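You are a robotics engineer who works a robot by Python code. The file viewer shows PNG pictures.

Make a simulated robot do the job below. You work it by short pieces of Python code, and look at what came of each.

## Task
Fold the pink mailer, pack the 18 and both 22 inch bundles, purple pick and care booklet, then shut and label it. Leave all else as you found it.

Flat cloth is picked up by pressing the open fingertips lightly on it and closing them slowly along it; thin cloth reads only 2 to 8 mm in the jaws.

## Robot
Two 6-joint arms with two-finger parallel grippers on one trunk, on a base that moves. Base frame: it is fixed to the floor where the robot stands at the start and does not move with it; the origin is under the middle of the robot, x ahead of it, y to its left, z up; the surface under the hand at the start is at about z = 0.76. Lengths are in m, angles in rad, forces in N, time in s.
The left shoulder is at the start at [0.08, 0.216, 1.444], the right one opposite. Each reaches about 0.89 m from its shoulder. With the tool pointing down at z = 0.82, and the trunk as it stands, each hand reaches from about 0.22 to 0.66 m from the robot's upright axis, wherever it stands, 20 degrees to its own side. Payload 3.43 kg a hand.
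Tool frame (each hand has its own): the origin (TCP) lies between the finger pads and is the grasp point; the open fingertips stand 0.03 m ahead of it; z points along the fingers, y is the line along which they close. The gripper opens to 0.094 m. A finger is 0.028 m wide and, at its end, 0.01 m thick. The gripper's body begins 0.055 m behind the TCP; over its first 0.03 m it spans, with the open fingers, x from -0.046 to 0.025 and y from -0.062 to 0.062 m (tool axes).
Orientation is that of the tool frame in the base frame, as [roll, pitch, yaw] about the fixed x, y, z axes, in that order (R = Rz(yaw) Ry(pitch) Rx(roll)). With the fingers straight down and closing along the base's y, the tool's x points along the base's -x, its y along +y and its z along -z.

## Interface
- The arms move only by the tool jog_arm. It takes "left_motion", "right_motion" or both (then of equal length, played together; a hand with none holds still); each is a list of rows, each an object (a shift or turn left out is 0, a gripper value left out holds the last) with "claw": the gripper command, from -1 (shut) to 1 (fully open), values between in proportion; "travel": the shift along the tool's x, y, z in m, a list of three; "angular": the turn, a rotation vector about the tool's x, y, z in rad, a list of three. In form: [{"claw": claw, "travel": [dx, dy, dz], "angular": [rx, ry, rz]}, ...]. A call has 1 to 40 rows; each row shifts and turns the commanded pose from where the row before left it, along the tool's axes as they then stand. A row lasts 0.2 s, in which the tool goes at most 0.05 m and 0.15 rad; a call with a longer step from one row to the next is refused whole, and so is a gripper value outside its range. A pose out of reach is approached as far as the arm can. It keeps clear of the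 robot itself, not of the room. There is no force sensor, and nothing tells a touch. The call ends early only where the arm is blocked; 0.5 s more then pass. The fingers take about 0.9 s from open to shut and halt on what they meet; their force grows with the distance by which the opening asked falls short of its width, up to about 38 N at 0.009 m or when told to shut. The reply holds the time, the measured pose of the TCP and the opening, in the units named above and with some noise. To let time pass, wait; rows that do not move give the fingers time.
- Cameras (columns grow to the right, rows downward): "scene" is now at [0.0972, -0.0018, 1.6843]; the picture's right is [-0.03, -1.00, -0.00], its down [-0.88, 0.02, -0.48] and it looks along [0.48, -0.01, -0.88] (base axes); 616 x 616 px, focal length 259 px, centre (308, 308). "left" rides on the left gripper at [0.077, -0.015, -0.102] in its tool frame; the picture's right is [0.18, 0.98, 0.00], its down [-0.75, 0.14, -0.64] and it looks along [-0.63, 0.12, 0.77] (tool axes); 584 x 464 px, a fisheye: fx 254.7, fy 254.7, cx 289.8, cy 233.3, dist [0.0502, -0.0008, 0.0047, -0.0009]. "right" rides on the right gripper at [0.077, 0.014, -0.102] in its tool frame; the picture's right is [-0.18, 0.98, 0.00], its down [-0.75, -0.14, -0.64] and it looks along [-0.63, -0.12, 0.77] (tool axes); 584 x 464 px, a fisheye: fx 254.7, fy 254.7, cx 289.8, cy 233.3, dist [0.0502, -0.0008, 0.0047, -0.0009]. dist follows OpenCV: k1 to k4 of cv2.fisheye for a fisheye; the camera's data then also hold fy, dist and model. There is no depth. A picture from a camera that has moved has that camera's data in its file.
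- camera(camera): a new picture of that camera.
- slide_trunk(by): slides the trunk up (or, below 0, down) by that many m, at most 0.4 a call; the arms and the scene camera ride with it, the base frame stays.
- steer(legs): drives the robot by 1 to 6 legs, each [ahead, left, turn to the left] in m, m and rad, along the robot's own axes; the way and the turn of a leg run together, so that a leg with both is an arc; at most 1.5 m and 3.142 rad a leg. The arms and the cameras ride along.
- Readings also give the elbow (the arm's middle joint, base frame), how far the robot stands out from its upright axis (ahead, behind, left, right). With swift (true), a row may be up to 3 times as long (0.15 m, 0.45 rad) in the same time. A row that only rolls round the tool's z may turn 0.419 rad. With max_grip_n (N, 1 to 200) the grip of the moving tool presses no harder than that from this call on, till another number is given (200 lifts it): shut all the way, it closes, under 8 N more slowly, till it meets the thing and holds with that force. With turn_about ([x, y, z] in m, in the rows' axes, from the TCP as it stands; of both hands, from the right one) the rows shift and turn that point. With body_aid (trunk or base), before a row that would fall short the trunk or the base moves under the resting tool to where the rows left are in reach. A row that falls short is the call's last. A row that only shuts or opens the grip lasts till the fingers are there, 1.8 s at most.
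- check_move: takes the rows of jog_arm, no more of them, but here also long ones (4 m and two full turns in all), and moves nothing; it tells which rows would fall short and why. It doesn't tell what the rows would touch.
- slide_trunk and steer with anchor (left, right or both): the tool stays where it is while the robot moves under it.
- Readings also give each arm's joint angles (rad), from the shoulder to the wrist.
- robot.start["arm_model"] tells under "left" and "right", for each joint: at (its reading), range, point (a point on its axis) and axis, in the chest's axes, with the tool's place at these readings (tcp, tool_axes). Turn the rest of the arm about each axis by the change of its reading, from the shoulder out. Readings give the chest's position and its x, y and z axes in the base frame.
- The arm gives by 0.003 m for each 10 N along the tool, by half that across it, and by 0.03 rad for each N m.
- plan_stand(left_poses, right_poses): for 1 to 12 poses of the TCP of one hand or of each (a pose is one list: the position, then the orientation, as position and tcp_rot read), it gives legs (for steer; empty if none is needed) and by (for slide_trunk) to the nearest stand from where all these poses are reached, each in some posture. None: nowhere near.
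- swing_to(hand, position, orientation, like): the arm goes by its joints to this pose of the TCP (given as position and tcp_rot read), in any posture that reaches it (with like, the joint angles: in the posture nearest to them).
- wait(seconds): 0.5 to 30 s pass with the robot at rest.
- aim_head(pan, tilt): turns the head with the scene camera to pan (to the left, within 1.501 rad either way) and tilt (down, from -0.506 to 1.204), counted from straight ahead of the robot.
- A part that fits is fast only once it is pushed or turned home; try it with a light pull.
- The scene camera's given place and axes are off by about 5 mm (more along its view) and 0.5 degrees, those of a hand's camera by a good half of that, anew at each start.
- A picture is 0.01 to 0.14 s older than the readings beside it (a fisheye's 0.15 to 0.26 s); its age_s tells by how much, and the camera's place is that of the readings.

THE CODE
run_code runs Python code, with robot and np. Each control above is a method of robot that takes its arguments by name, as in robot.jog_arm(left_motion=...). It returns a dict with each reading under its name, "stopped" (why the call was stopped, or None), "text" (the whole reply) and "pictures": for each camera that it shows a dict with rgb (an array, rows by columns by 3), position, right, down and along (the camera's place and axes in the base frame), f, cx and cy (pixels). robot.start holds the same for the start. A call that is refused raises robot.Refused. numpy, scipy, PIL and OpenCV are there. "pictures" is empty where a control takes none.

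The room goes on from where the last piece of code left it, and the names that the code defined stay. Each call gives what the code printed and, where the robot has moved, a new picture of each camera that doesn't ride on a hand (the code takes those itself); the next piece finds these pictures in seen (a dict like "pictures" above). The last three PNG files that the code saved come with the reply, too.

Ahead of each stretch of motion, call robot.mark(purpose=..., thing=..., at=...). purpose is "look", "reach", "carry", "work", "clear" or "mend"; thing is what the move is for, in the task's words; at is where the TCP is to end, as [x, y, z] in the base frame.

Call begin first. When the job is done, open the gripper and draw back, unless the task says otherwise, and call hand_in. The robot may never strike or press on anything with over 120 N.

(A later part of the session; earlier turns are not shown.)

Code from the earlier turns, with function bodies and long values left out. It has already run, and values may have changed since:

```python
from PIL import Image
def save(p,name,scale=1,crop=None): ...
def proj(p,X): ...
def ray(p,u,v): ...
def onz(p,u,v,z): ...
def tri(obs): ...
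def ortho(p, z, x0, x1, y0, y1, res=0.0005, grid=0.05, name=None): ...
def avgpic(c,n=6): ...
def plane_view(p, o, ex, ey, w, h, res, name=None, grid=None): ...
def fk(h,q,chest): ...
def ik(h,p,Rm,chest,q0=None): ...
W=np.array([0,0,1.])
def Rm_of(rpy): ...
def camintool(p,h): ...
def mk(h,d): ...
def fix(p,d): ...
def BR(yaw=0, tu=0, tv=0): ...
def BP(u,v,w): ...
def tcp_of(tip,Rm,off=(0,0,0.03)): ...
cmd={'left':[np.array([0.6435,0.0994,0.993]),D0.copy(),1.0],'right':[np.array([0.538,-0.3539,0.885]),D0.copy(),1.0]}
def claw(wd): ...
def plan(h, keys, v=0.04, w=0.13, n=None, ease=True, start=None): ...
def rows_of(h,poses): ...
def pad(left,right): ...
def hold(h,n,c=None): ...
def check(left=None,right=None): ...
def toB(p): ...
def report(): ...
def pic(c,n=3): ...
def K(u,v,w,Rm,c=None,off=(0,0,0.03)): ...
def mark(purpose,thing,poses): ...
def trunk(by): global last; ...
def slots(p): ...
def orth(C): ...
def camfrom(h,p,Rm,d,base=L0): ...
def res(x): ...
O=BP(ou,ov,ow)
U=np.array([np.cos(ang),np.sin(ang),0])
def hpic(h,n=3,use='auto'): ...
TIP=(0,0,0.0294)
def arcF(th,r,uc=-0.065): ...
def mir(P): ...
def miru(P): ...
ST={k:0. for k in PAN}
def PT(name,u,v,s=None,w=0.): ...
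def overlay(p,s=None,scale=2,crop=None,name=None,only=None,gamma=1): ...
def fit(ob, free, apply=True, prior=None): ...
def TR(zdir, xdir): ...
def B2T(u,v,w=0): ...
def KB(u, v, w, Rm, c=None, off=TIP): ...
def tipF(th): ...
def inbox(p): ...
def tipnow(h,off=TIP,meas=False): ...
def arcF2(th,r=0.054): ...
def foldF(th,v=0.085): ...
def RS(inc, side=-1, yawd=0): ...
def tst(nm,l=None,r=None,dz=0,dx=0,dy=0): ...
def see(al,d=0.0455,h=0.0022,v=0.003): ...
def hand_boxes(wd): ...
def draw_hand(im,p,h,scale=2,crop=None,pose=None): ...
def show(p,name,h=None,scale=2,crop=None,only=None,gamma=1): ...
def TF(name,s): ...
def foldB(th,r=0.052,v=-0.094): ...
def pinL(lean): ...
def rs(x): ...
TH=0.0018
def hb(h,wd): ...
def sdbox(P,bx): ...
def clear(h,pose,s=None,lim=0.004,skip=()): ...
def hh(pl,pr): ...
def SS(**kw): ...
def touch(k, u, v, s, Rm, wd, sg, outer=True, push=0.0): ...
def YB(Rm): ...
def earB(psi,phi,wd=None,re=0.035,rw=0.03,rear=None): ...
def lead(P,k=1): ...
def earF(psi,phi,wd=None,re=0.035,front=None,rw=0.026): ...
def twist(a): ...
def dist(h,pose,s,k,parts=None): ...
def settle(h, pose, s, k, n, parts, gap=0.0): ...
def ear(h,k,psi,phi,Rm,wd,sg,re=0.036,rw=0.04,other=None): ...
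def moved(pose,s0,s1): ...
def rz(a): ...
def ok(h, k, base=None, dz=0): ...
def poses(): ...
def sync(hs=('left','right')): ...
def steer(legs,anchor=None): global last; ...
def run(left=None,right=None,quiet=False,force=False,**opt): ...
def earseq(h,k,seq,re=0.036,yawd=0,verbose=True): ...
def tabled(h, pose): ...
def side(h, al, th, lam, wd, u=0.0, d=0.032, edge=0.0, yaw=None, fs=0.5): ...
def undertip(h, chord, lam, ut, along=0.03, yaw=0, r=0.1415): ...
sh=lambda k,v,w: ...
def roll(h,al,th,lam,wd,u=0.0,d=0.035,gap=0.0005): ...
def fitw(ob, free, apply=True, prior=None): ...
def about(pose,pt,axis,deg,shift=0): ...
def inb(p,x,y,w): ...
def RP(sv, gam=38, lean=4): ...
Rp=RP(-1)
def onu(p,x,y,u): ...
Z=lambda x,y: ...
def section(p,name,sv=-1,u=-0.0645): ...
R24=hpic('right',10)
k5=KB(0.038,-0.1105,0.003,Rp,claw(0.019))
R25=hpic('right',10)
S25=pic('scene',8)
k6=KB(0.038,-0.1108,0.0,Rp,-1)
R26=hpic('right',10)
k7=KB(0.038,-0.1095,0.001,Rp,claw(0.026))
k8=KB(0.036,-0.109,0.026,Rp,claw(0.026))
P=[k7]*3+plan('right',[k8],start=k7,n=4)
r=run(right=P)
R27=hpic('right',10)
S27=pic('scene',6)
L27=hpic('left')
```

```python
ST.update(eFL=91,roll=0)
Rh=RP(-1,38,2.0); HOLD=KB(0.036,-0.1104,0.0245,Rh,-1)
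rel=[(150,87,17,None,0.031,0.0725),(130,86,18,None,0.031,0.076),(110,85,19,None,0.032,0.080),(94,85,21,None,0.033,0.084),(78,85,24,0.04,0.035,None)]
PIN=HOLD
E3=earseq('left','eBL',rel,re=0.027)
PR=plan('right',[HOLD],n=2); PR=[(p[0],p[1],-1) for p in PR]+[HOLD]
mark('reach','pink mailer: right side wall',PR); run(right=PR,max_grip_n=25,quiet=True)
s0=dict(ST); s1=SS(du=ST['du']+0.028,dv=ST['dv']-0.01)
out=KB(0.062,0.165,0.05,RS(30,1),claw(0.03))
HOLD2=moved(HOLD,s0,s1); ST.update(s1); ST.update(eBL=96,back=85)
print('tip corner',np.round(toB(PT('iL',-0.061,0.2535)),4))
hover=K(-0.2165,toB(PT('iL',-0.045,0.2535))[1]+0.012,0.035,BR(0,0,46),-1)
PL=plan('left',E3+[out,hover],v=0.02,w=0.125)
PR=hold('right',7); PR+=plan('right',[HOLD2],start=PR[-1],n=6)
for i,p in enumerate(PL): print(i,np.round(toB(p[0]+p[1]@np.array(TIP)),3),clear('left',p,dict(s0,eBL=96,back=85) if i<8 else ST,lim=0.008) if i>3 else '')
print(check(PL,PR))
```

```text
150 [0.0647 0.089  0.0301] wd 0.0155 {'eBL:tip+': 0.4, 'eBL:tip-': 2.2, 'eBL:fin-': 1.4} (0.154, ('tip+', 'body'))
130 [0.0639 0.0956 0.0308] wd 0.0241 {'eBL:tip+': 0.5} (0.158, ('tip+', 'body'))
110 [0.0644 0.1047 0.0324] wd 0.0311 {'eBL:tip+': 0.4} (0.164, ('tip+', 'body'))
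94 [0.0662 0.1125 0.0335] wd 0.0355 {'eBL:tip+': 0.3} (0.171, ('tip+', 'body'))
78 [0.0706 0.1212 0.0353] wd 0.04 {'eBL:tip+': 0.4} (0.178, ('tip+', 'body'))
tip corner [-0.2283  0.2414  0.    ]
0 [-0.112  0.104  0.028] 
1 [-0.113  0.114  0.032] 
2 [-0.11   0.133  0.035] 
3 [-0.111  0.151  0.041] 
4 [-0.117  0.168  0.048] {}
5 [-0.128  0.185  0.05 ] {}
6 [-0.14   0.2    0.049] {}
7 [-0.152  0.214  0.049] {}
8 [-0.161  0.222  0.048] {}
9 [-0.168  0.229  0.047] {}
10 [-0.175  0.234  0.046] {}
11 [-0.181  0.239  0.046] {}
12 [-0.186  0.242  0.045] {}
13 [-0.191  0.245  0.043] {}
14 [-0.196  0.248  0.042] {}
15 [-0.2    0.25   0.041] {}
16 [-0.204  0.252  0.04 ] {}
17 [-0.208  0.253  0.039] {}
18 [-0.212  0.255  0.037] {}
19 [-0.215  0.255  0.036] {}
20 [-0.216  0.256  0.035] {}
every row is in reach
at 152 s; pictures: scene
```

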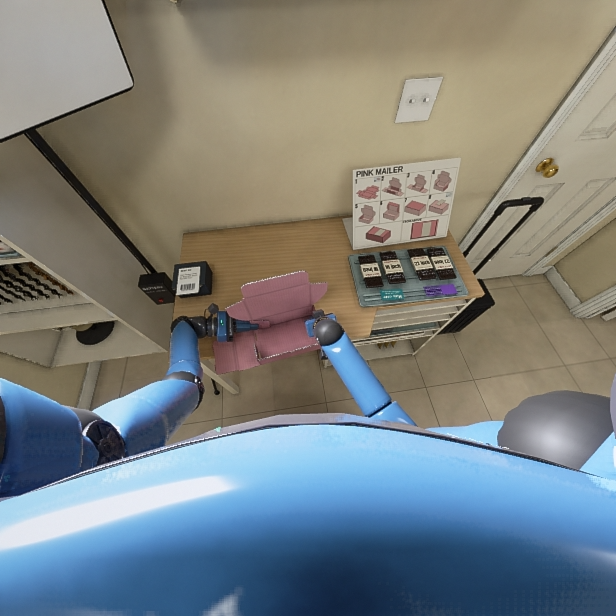

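```python
PL2=[(cmd['left'][0]+0.002*W,cmd['left'][1],claw(0.016))]*2+lead(PL); PL2[2]=(PL2[2][0],PL2[2][1],max(PL2[2][2],claw(0.022)))
PR2=hold('right',2)+PR
mark('reach','pink mailer: left side wall',PL2); run(left=PL2,right=PR2)
L28=hpic('left'); S28=pic('scene'); R28=hpic('right'); show(L28,'l.png'); show(S28,'s.png',scale=6,crop=(205,245,365,375)); show(R28,'r.png')
```

```text
left tip(box) [-0.2168  0.2544  0.0338] meas-cmd [-0.0002 -0.001  -0.0012] rot err [-0.   0.2  0.1] w 0.0003 q [ 0.78  0.05  0.    1.48  0.67 -2.   -0.52]
right tip(box) [-0.0859 -0.1091  0.024 ] meas-cmd [ 0.0011 -0.0016 -0.0001] rot err [ 0.8  0.1 -0.1] w 0.0134 q [-0.44 -0.02  0.    1.6  -0.17 -0.93  0.25]
chest [-0.0969, 0.0221, 1.3685] t 157.6
at 158 s; pictures: scene, l.png, s.png, r.png
```

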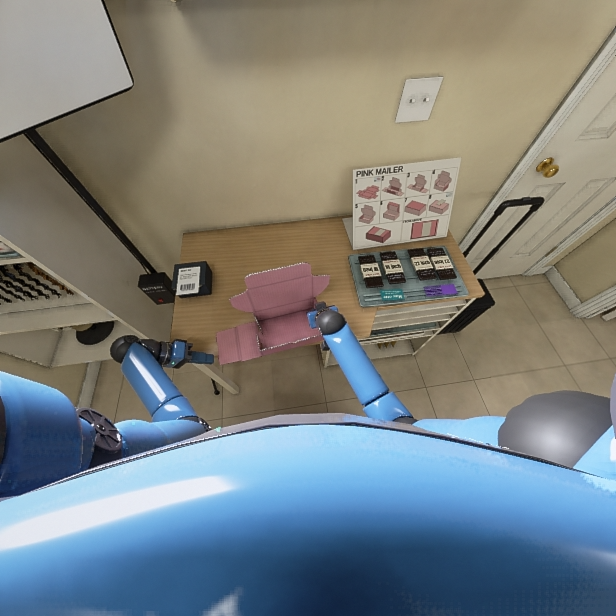

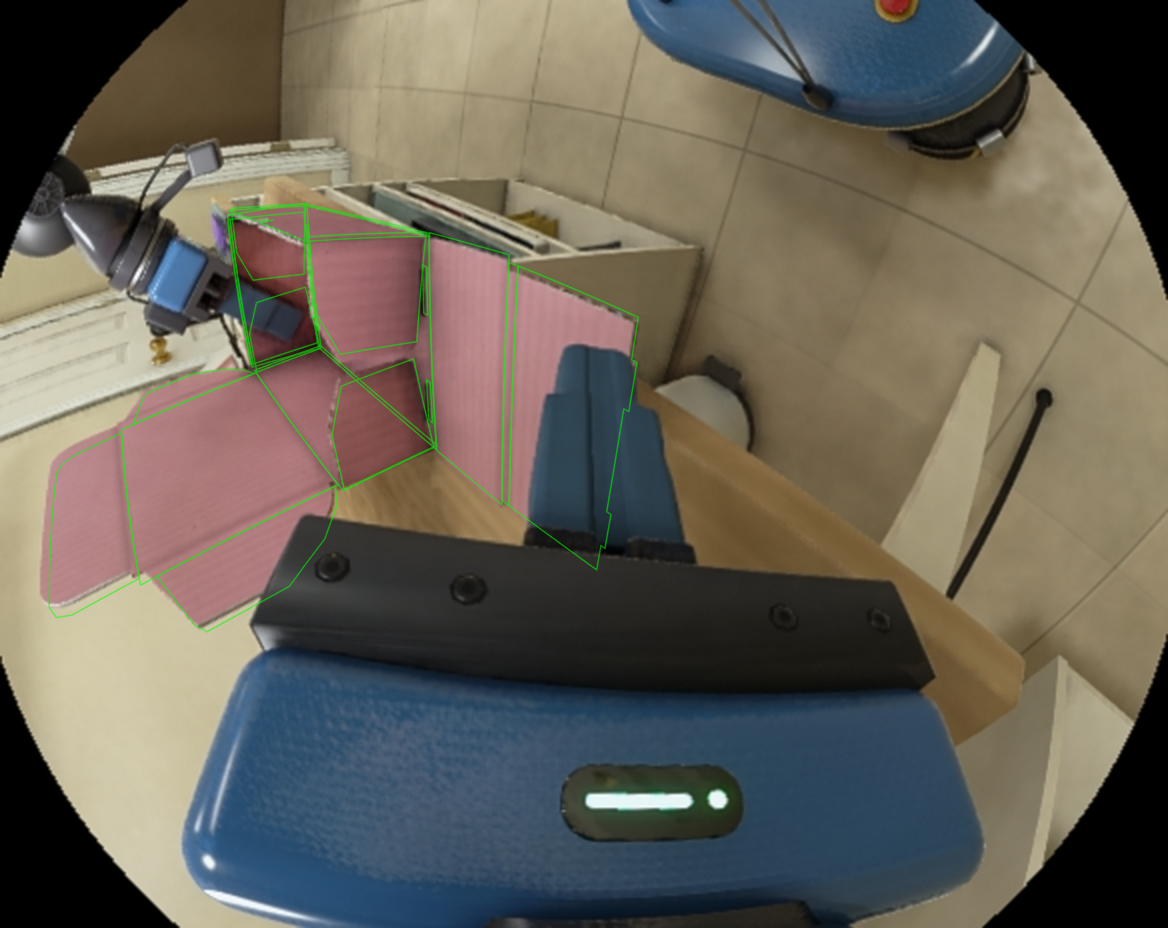

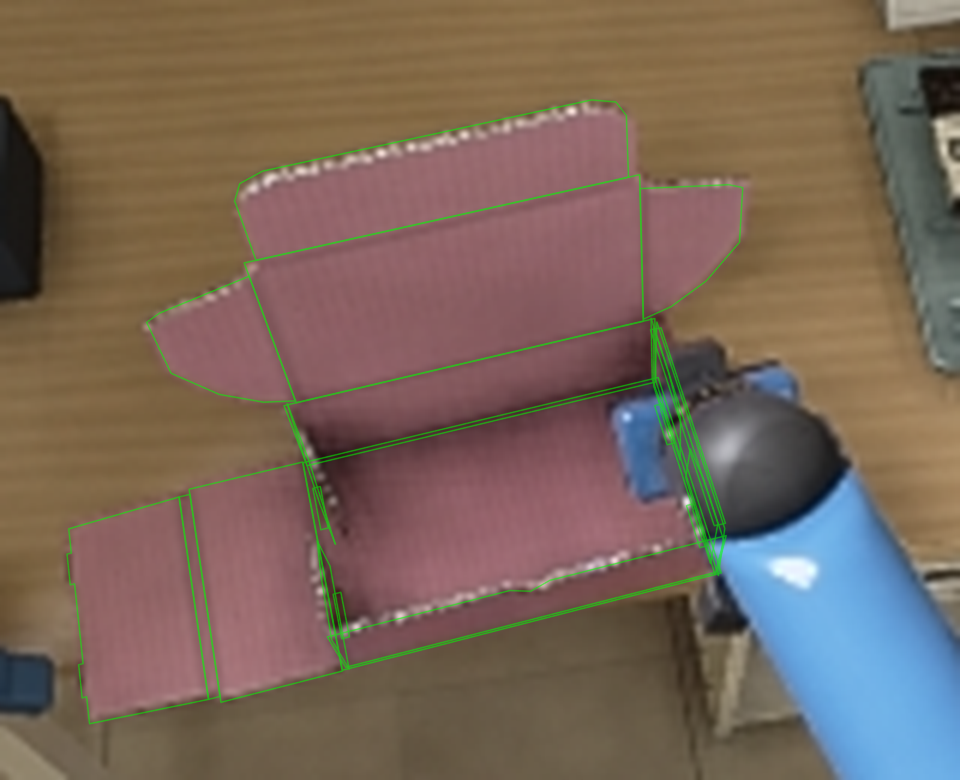

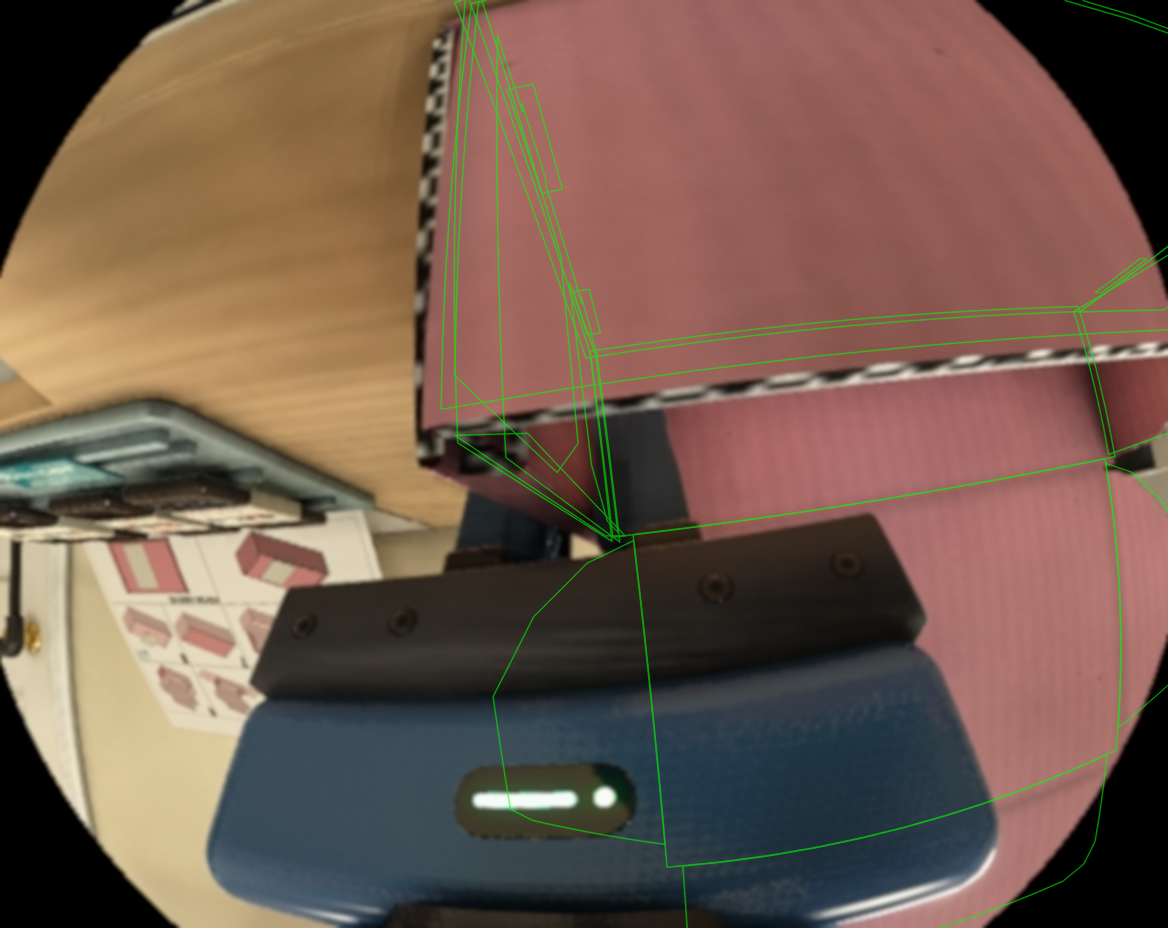

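```python
ST.update(eBL=100,back=87)
for px in ((672,440),(850,572),(1010,695)): print(np.round(toB(onz(L28,px[0]/2,px[1]/2,O[2]-0.0015)),4))
MG=0.002
def side2(h,al,th,lam,gam,wd,u,d,fs=0.45):
    S='R' if h=='right' else 'L'; sv=-1 if S=='R' else 1; sg=-sv; nm='+' if sg>0 else '-'
    s=SS(**{'o'+S:al,'s'+S:th*fs,'i'+S:th*(1-fs)}); Rm=YB(RP(sv,gam,-lam))
    Ri,ti=TF('i'+S,s); n=-Ri[:,2]; Pt=Ri@np.array([u,sv*(0.1875+d),-TH])+ti
    def one(wd):
        back=0.0105*np.clip((100-(al+th-lam-(90-0))*1.0-40)/60,0,1)*0   # contact reference: pad edge
        p=(Pt-Rm@np.array([0.014,sg*wd/2,0.0295]),Rm,claw(wd))
        return settle(h,p,s,'i'+S,n,('tip'+nm,'fin'+nm),MG)
    if wd is None:
        Ro,to=TF('o'+S,s); no=-Ro[:,2]; a,b=0.004,0.08
        for i in range(12):
            m=(a+b)/2; p=one(m); q=p[0]+Rm@np.array([0.014,-sg*m/2,0.0295])
            if (q-(Ro@np.array([0,0,-TH])+to))@no>MG+0.0012: b=m
            else: a=m
        wd=b
    return one(wd),s
def undertip2(chord,lam,gam,ut,along=0.03,r=0.1415):
    Rm=RP(1,gam,-lam); a=np.radians(chord)
    P=toB(PT('base',-0.05,0.112+r*np.cos(a),None,r*np.sin(a)-0.0018))
    k=K(ut,P[1],P[2],Rm,-1,off=(0,-0.0145,0.0295-along))
    return (k[0]+(ut-toB(k[0]+Rm@np.array(TIP))[0])*U,Rm,-1)
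UT=-0.2145
k0=undertip2(0,46,6,UT)
keysA=[sh(k0,0.036,0.028),sh(k0,0.02,0.001),sh(k0,0.002,-0.007)]
keysB=[k0,undertip2(8,47,6,UT),undertip2(16,48,7,UT+0.001),undertip2(24,50,10,UT+0.008)]
for k in keysA+keysB: print(np.round(toB(k[0]+k[1]@np.array(TIP)),4),tabled('left',k),clear('left',k,lim=0.006))
keysC=[]
for al,th,lam,gam,wd,u,d in ((34,8,52,15,0,-0.038,0.024),(48,11,55,22,0.008,-0.018,0.024),(62,14,56,29,0.016,0.002,0.025),(75,20,56,35,0.03,0.018,0.027),(87,26,55,38,0.04,0.028,0.03),(90,48,52,38,0.046,0.029,0.033),(90,70,44,38,0.052,0.029,0.035)):
    p,s=side2('left',al,th,lam,gam,wd,u,d); keysC.append(p)
    print(al,th,np.round(inbox(p[0]+p[1]@np.array(TIP)),4),tabled('left',p),clear('left',p,s,lim=0.008),hh(p,cmd['right'])[0])
PA=plan('left',keysA,v=0.02); PB=plan('left',keysB+keysC,start=PA[-1],v=0.016,w=0.08)
print([(tabled('left',p)[0],clear('left',p,lim=0.004)) for p in PA]); print(len(PA),len(PB),check(left=PA+PB))
```

```text
[-0.1924  0.2684 -0.0015]
[-0.1919  0.3442 -0.0015]
[-0.1929  0.4102 -0.0015]
[-0.2145  0.2675 -0.0048] (4.6, 'tip+') {}
[-0.2145  0.2515 -0.0318] (2.5, 'body') {}
[-0.2145  0.2335 -0.0398] (0.5, 'bump') {'iL:fin-': 3.6}
[-0.2145  0.2315 -0.0328] (2.5, 'body') {'iL:fin-': -2.5}
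[-0.2145  0.2296 -0.0129] (4.6, 'tip+') {'iL:tip+': -2.0, 'iL:fin+': 1.5, 'iL:tip-': -4.7, 'iL:fin-': 2.7}
[-0.2135  0.225   0.0066] (3.9, 'tip+') {'iL:tip+': -0.5}
[-0.2065  0.2174  0.0258] (20.3, 'tip+') {}
34 8 [-0.0245  0.2049  0.0483] (39.4, 'tip+') {'iL:tip-': 5.1, 'iL:fin-': 2.1} 0.247
48 11 [-0.0051  0.19    0.0697] (56.3, 'tip+') {'iL:tip-': 2.0, 'iL:fin-': 5.7} 0.228
62 14 [0.0142 0.1713 0.0846] (66.9, 'tip+') {'iL:tip-': 2.0} 0.205
75 20 [0.0294 0.149  0.0908] (66.7, 'tip+') {'iL:tip-': 2.1} 0.178
87 26 [0.039  0.1245 0.091 ] (62.6, 'tip+') {'iL:tip-': 2.1} 0.152
90 48 [0.04   0.1062 0.0827] (52.5, 'tip+') {'oL:tip+': 2.8, 'sL:tip+': 7.5, 'iL:tip-': 2.1} 0.131
90 70 [0.04   0.1006 0.0733] (43.2, 'tip+') {'oL:tip+': 2.7, 'iL:tip-': 2.2} 0.121
[(24.5, {}), (11.9, {}), (4.6, {}), (3.5, {}), (2.5, {}), (2.4, {}), (0.5, {'iL:fin-': 3.6})]
7 19 every row is in reach
at 158 s; pictures: scene
```

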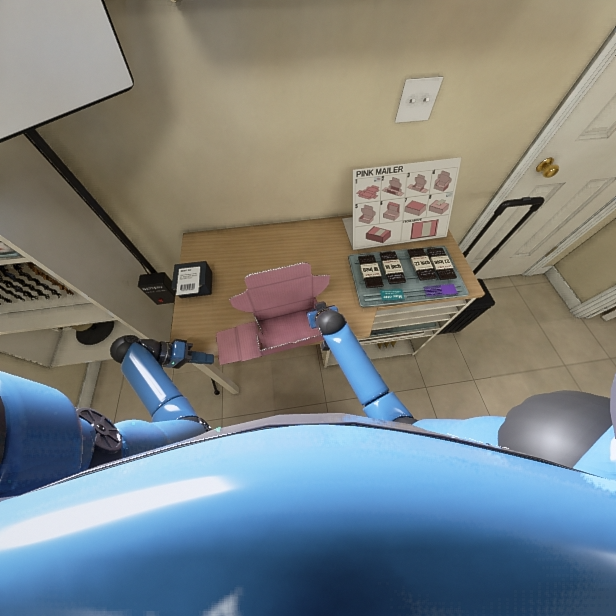

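```python
UT=-0.2165
k0=undertip2(0,43,9,UT,0.028)
keysA=[sh(k0,0.034,0.026),sh(k0,0.019,0.002),sh(k0,0.004,-0.005)]
keysB=[sh(k0,0,0.002),undertip2(8,45,9,UT,0.029),undertip2(16,48,9,UT+0.001),undertip2(24,50,11,UT+0.01)]
PA=plan('left',keysA,v=0.02); PB=plan('left',keysB+keysC,start=PA[-1],v=0.015,w=0.08)
t=[tabled('left',p)[0] for p in PA+PB[:6]]; print(t,[clear('left',p,lim=0.004) for p in PA]); assert min(t)>3.5
mark('reach','pink mailer: left side wall',PA); run(left=PA,quiet=True)
mark('work','pink mailer: left side wall',PB); run(left=lead(PB))
ST.update(oL=90,sL=32,iL=38)
L29=hpic('left'); S29=pic('scene'); R29=hpic('right'); show(L29,'l.png'); show(S29,'s.png',scale=6,crop=(205,245,365,375)); show(R29,'r.png')
```

```text
[23.8, 10.3, 6.7, 6.7, 6.7, 6.7, 6.7, 6.7, 6.4, 7.9, 19.3, 28.6] [{}, {}, {}, {}, {}, {'iL:fin-': 3.6}]
left tip(box) [-0.1077  0.1002  0.074 ] meas-cmd [ 0.0011 -0.0016  0.0009] rot err [-0.2 -0.3  0.1] w 0.0551 q [ 0.18 -0.31  0.    1.86  0.76 -0.84  0.03]
right tip(box) [-0.0858 -0.1104  0.0242] meas-cmd [ 0.0012 -0.0026  0.0001] rot err [ 0.5  0.1 -0.7] w 0.0135 q [-0.44 -0.02  0.    1.6  -0.18 -0.94  0.26]
chest [-0.0969, 0.0218, 1.3685] t 163.5
at 164 s; pictures: scene, l.png, s.png, r.png
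```

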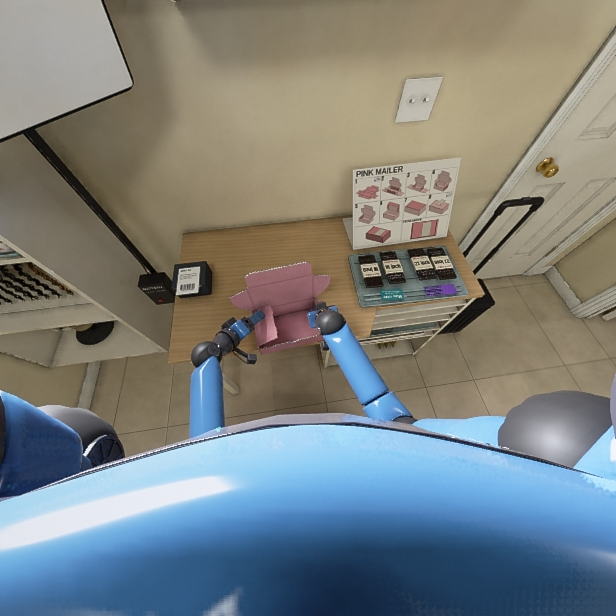

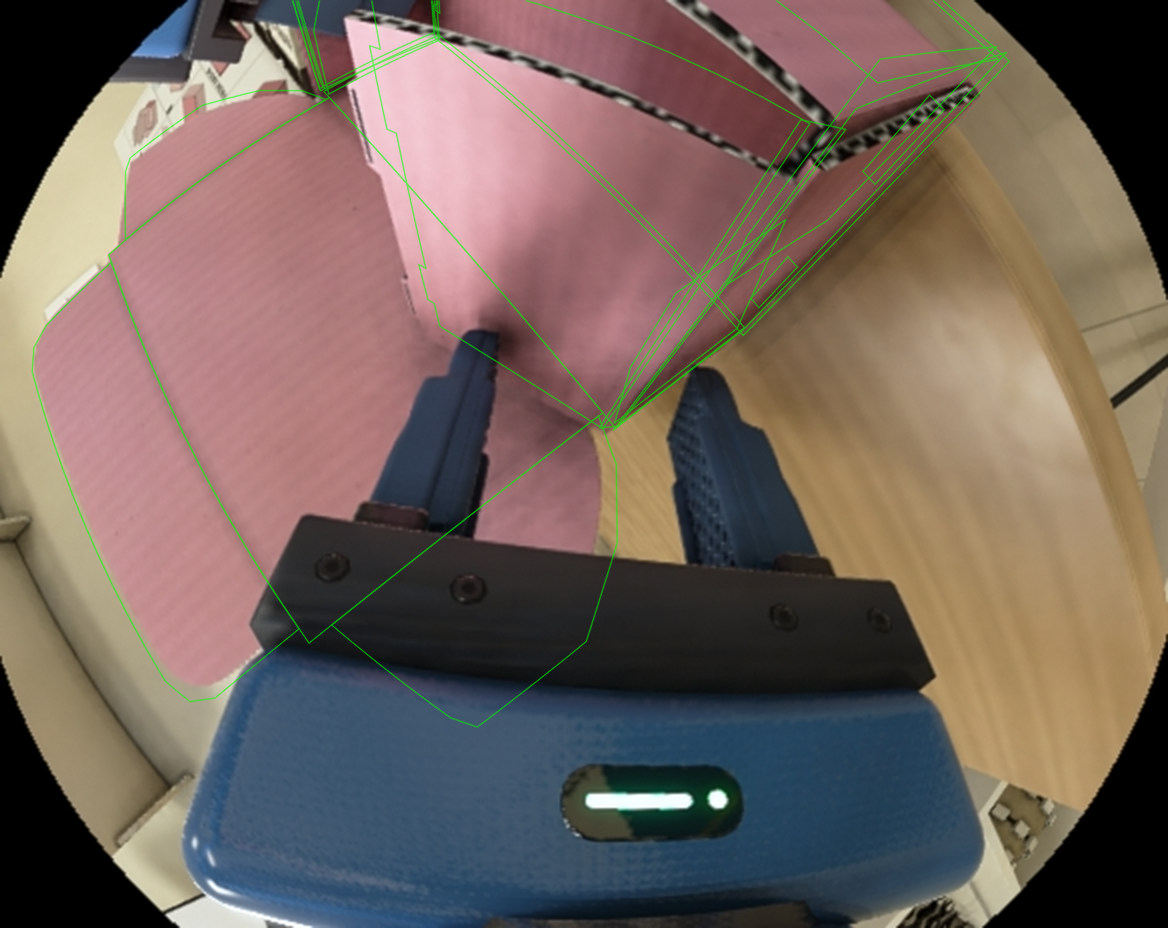

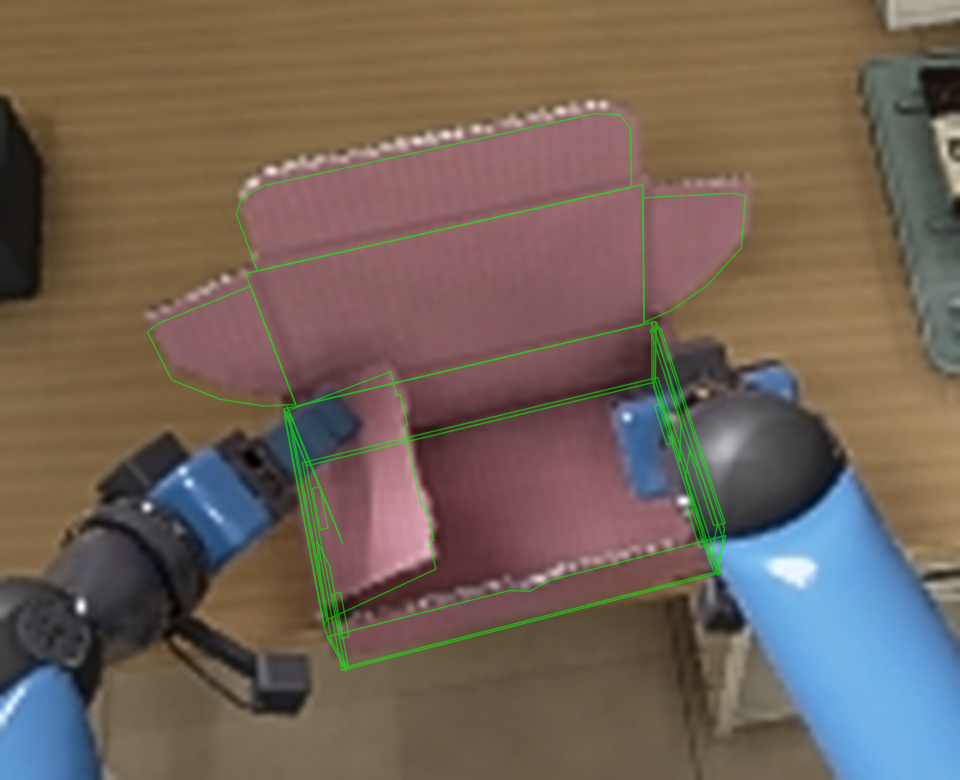

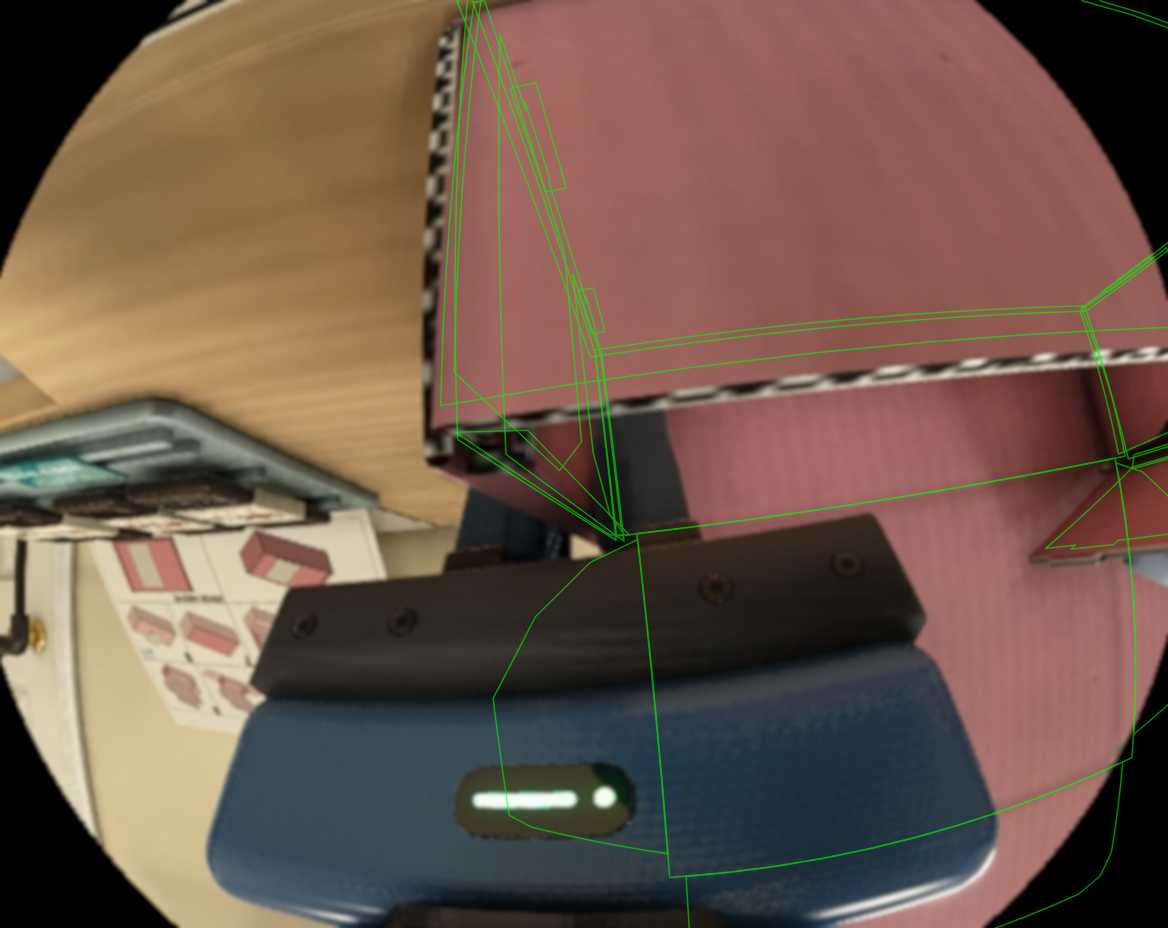

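```python
ob=[(L29,'base',-0.068,0.113,976/2,92/2,-TH),(L29,'oL',-0.068,0.181,820/2,172/2,-TH),(L29,'iL',-0.061,0.2535,346/2,17/2,-TH),(L29,'front',-0.135,0.111,835/2,122/2,-TH),(L29,'base',0.068,0.113,738/2,333/2,-TH),(L29,'base',0.0675,-0.105,437/2,40/2),(R29,'front',-0.135,-0.111,432/2,428/2,-TH)]
fitw(ob,['du','dv','dw','yaw','pitch','roll','front','oL','iL'],prior={'dw':(0.001,0.002),'pitch':(0,1),'roll':(0,0.7)})
show(L29,'l.png')
ST.update(pitch=0,roll=0,dw=0.0005)
KS=[]
for al,th,lam,gam,wd,u,d in ((90,92,34,38,None,0.027,0.037),(90,114,24,38,None,0.027,0.039),(90,136,15,38,None,0.027,0.042),(90,156,7,38,None,0.027,0.046),(90,171,1,38,None,0.027,0.05)):
    p,s=side2('left',al,th,lam,gam,wd,u,d); KS.append(p)
    print(al,th,np.round(inbox(p[0]+p[1]@np.array(TIP)),4),'wd',round((p[2]+1)*.047,4),clear('left',p,s,lim=0.006),hh(p,cmd['right'])[0])
print(np.round(inbox(tipnow('left',meas=True)),4))
```

```text
{'du': -0.1299, 'dv': -0.0046, 'dw': 0.0004, 'yaw': 5.8939, 'pitch': 0.435, 'roll': 0.1089, 'front': 85.0875, 'oL': 89.1765, 'iL': 37.1615} res [ 3.6 -2.8 -0.6 -1.   1.5  2.1  0.8  2.4 -3.3  2.2  0.7  3.1 -1.9  0.1
 -0.3  0.4  0.2]
90 92 [0.038  0.0978 0.0638] wd 0.0537 {'oL:tip+': 4.3, 'iL:tip-': 2.0} 0.116
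90 114 [0.038  0.0966 0.0542] wd 0.0484 {'oL:tip+': 4.5, 'iL:tip-': 2.0} 0.111
90 136 [0.038  0.0983 0.0436] wd 0.0397 {'oL:tip+': 4.2, 'iL:tip-': 2.1} 0.103
90 156 [0.038  0.102  0.0345] wd 0.0288 {'oL:tip+': 4.3, 'iL:tip-': 2.0} 0.098
90 171 [0.038  0.1062 0.028 ] wd 0.0184 {'eBL:tip-': 2.4, 'eBL:fin-': 1.0, 'oL:tip+': 4.2, 'oL:fin+': 4.4, 'sL:fin+': 4.2, 'iL:tip-': 2.2, 'iL:fin-': 4.4} 0.096
[0.0325 0.1023 0.0739]
at 164 s; pictures: l.png
```

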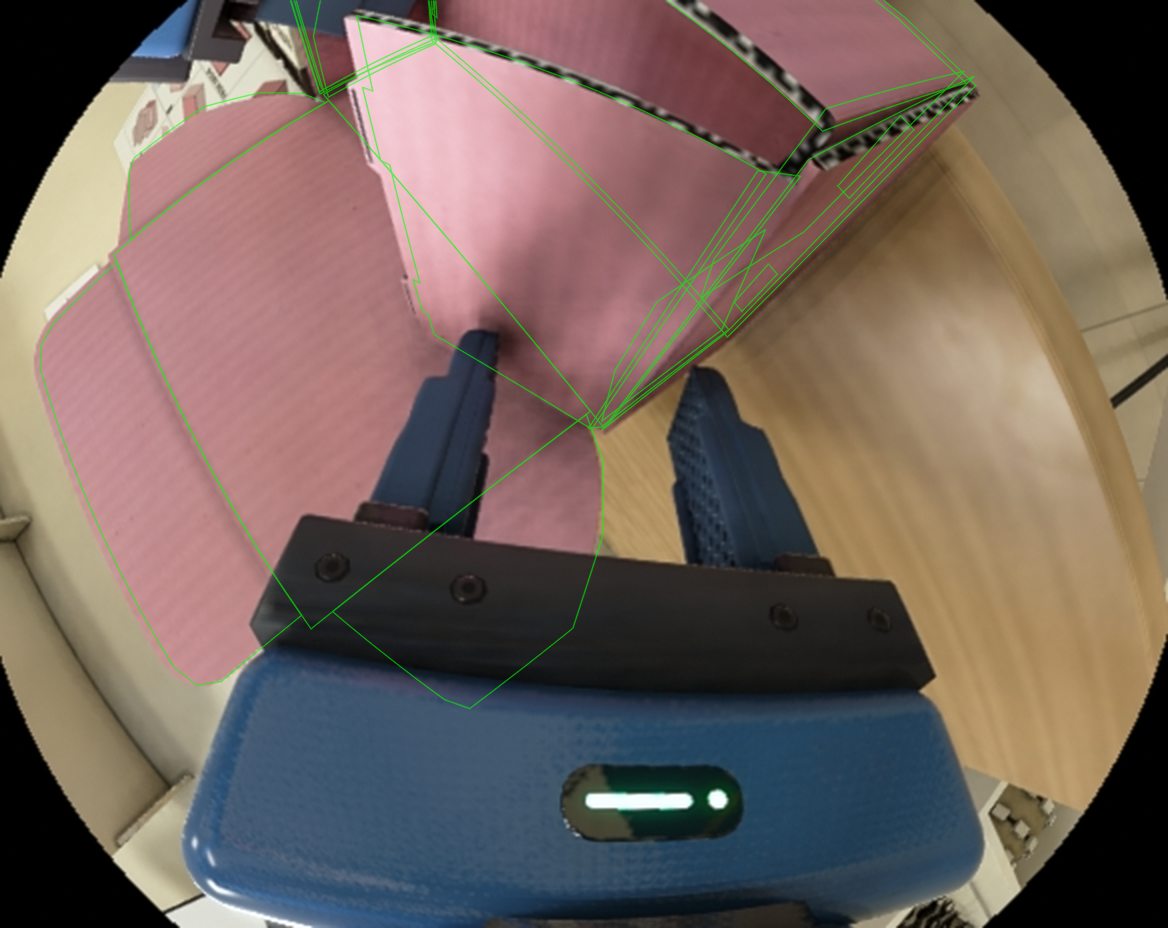

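```python
KS2=[(p[0]-0.003*U,p[1],p[2]-0.0015/0.047) for p in KS]
P=lead(plan('left',KS2,v=0.008,w=0.075))
mark('work','pink mailer: left inner wall',P); run(left=P,max_grip_n=22)
RpL=RP(1,38,2.5)
k2=KB(0.035,0.1098,0.026,RpL,-1); k3=KB(0.035,0.1105,0.003,RpL,-1)
ST.update(oL=90,sL=80,iL=92)
L30=hpic('left',4); save(L30,'l.png',2)
```

```text
left tip(box) [-0.1047  0.1037  0.0313] meas-cmd [ 0.0008 -0.0011  0.0032] rot err [-0.2 -0.4 -0. ] w 0.0241 q [-0.27 -0.21  0.    1.8  -0.33 -1.    0.59]
right tip(box) [-0.0859 -0.1099  0.0242] meas-cmd [ 0.0011 -0.0021  0.0001] rot err [ 0.5  0.1 -0.6] w 0.0135 q [-0.44 -0.02  0.    1.6  -0.18 -0.93  0.26]
chest [-0.0974, 0.022, 1.3685] t 166.4
at 166 s; pictures: scene, l.png
```

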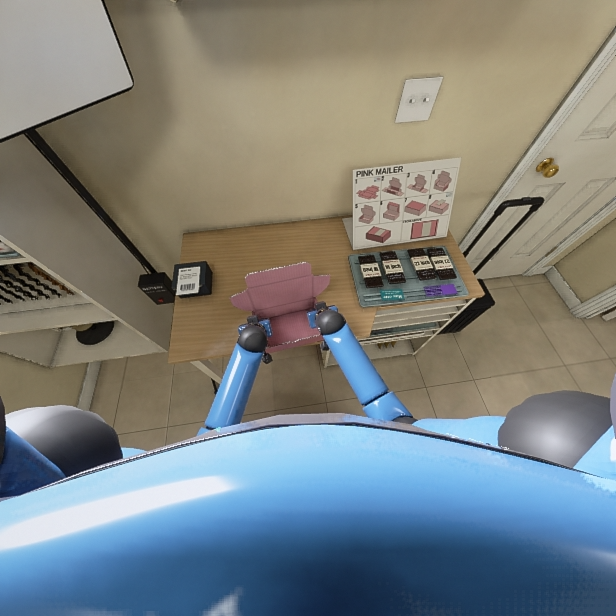

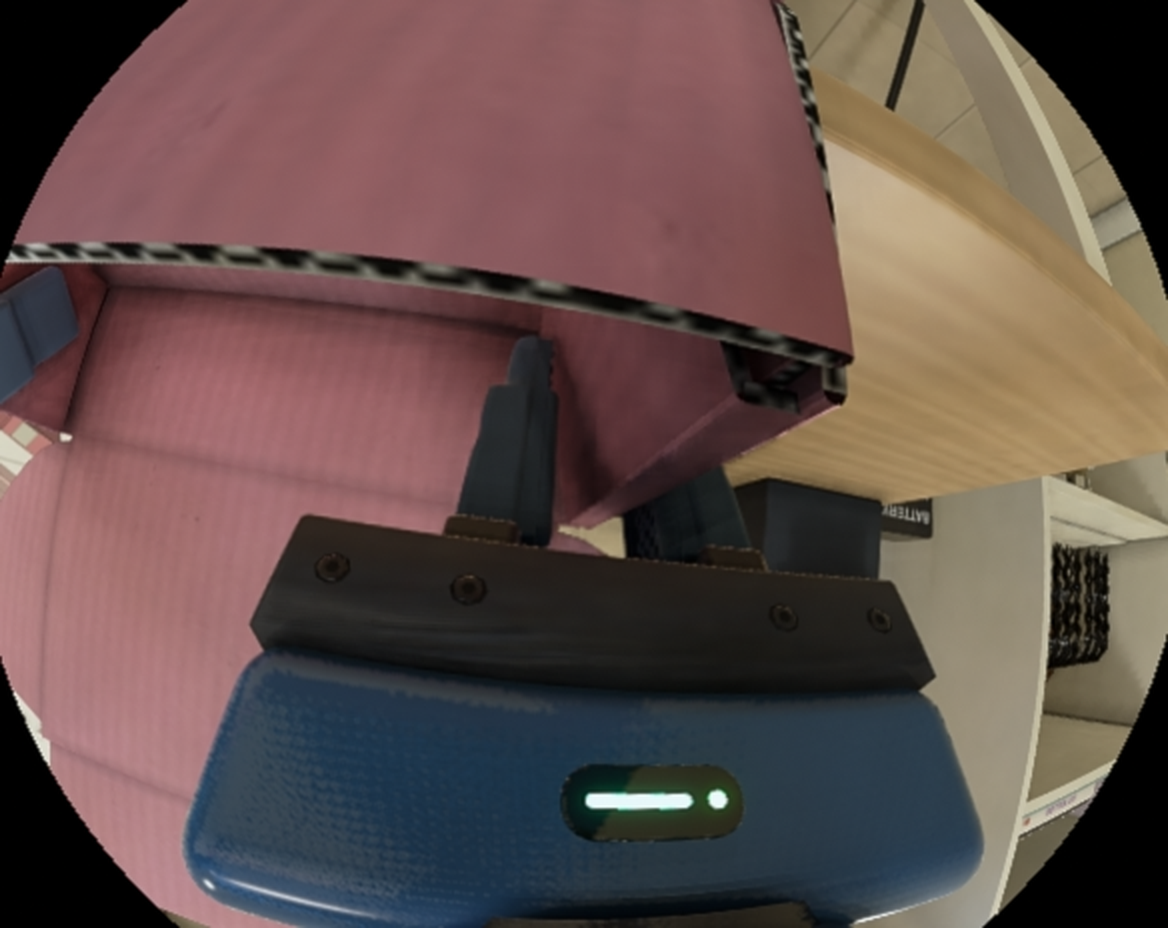

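```python
L30=hpic('left',8)
def section(p,name,sv=-1,u=-0.0645,gain=150):
    Rb,tb=TF('base',ST)
    im=plane_view(p,tb+Rb@np.array([u,sv*0.1075+0.0125,0.078]),-Rb[:,1],-Rb[:,2],0.025,0.016,0.00003,grid=0.005)
    im=(255*np.clip(im/gain,0,1)**0.6).astype(np.uint8)
    if name: Image.fromarray(im).save(name)
    return im
section(L30,'a.png',1,gain=110)
show(L30,'l.png','left',scale=4,crop=(200,100,460,300),only=['base','oL','sL','iL','front','back'],gamma=0.7)
print(np.round(inbox(tipnow('left',meas=True)),4),np.round(inbox(np.array(L30['position'])),4))
```

```text
[0.0358 0.1052 0.0312] [-0.1034  0.0896  0.0855]
at 166 s; pictures: a.png, l.png
```

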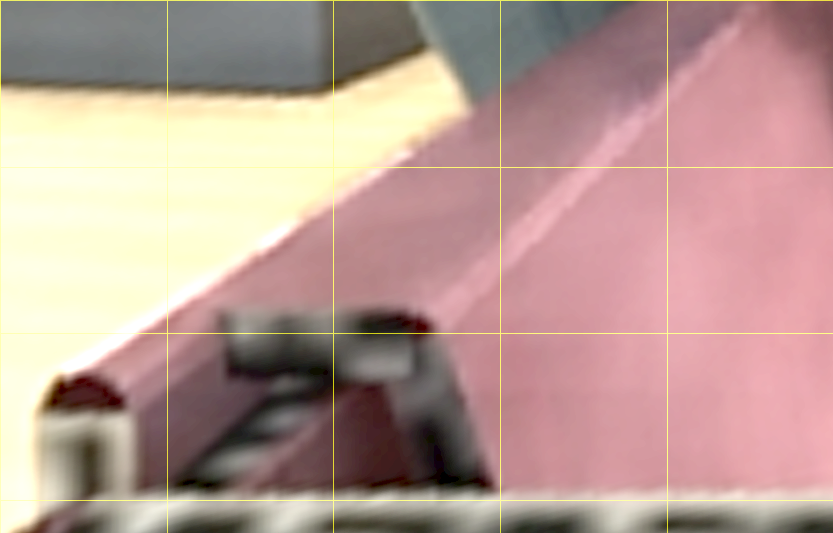

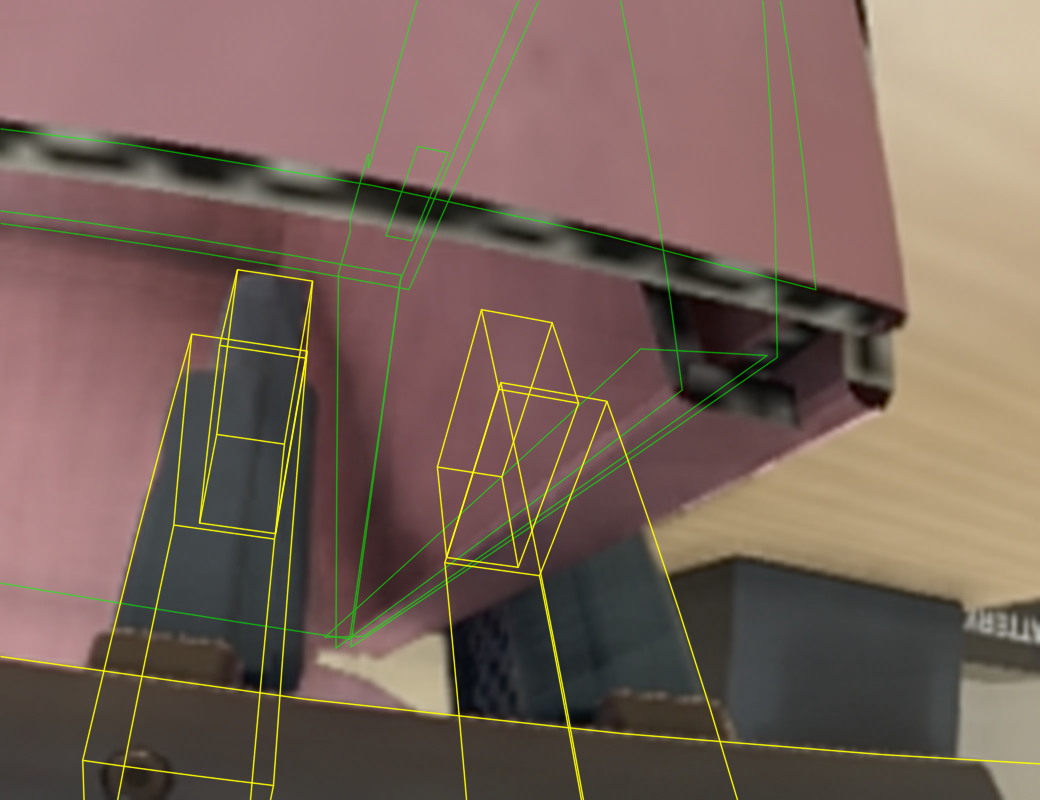

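```python
k2=KB(0.0355,0.1102,0.032,RpL,-1)
P=[(p[0],p[1],-1) for p in plan('left',[k2],n=3)]+[k2,k2]
mark('work','pink mailer: left inner wall',P); run(left=P,max_grip_n=32)
L31=hpic('left',6); section(L31,'a.png',1,gain=110); save(L31,'l.png',2)
```

```text
left tip(box) [-0.1053  0.1084  0.0326] meas-cmd [0.0001 0.0005 0.0006] rot err [-1.7 -0.6 -0.1] w 0.0152 q [-0.27 -0.21  0.    1.81 -0.36 -1.02  0.58]
right tip(box) [-0.0858 -0.1102  0.0242] meas-cmd [ 0.0012 -0.0025  0.0001] rot err [ 0.6  0.1 -0.5] w 0.0135 q [-0.44 -0.02  0.    1.6  -0.18 -0.93  0.26]
chest [-0.0973, 0.0224, 1.3685] t 168.2
at 168 s; pictures: scene, a.png, l.png
```

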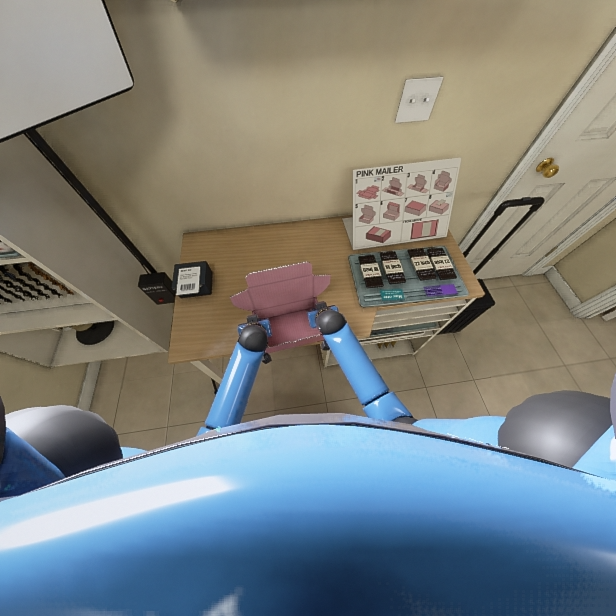

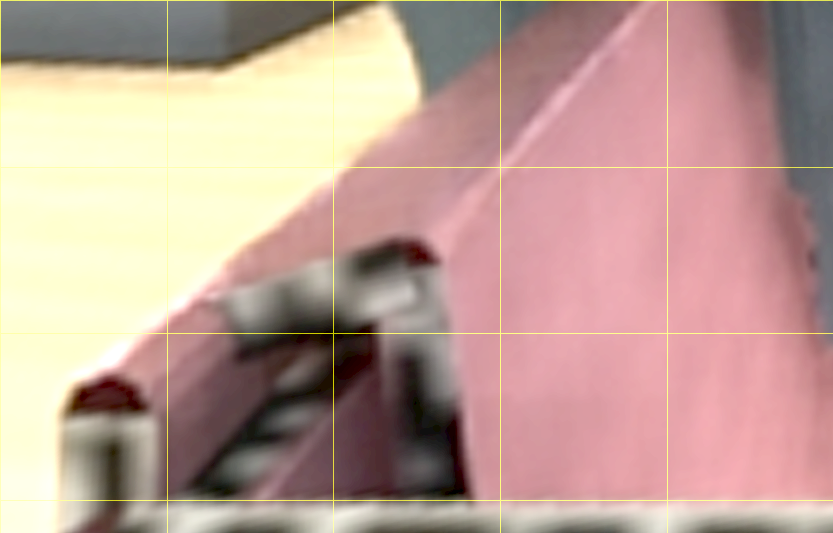

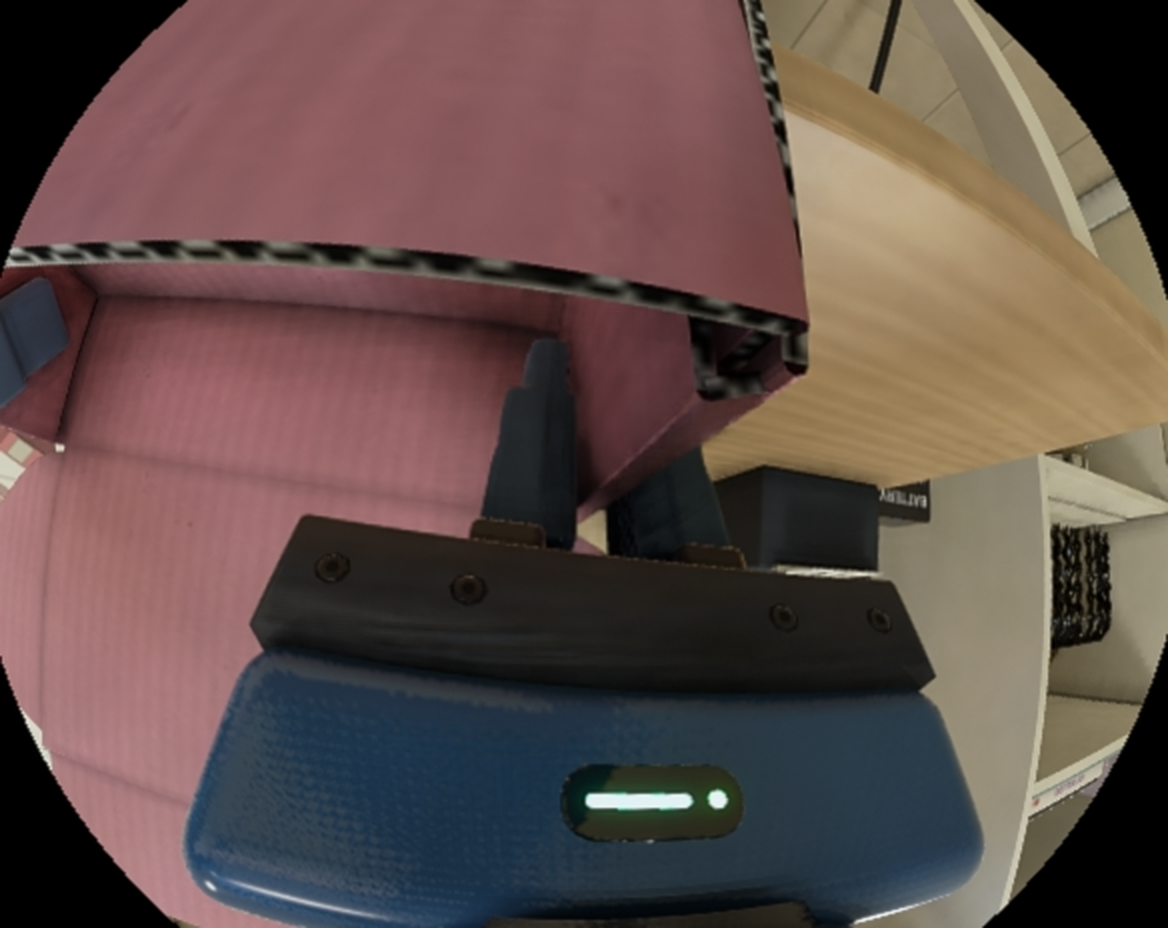

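```python
RpL=RP(1,38,3.5)
k1=KB(0.0355,0.1102,0.0235,RpL,claw(0.0185)); k2=KB(0.0355,0.111,0.0245,RpL,-1)
P=[(cmd['left'][0],cmd['left'][1],claw(0.0185))]+[(p[0],p[1],claw(0.0185)) for p in plan('left',[k1],n=3)]+[k2]*4
mark('work','pink mailer: left inner wall',P); run(left=P,max_grip_n=30)
L32=hpic('left',6); section(L32,'a.png',1,gain=110); save(L32,'l.png',2)
```

```text
left tip(box) [-0.1062  0.1107  0.0287] meas-cmd [-0.0008  0.0016  0.0041] rot err [-0.9 -0.5 -0.1] w 0.0134 q [-0.29 -0.2   0.    1.79 -0.4  -1.03  0.6 ]
right tip(box) [-0.0861 -0.1105  0.0241] meas-cmd [ 0.0009 -0.0029  0.0001] rot err [ 0.6  0.3 -0.3] w 0.0135 q [-0.44 -0.02  0.    1.6  -0.18 -0.93  0.25]
chest [-0.0973, 0.0223, 1.369] t 170.2
at 170 s; pictures: scene, a.png, l.png
```

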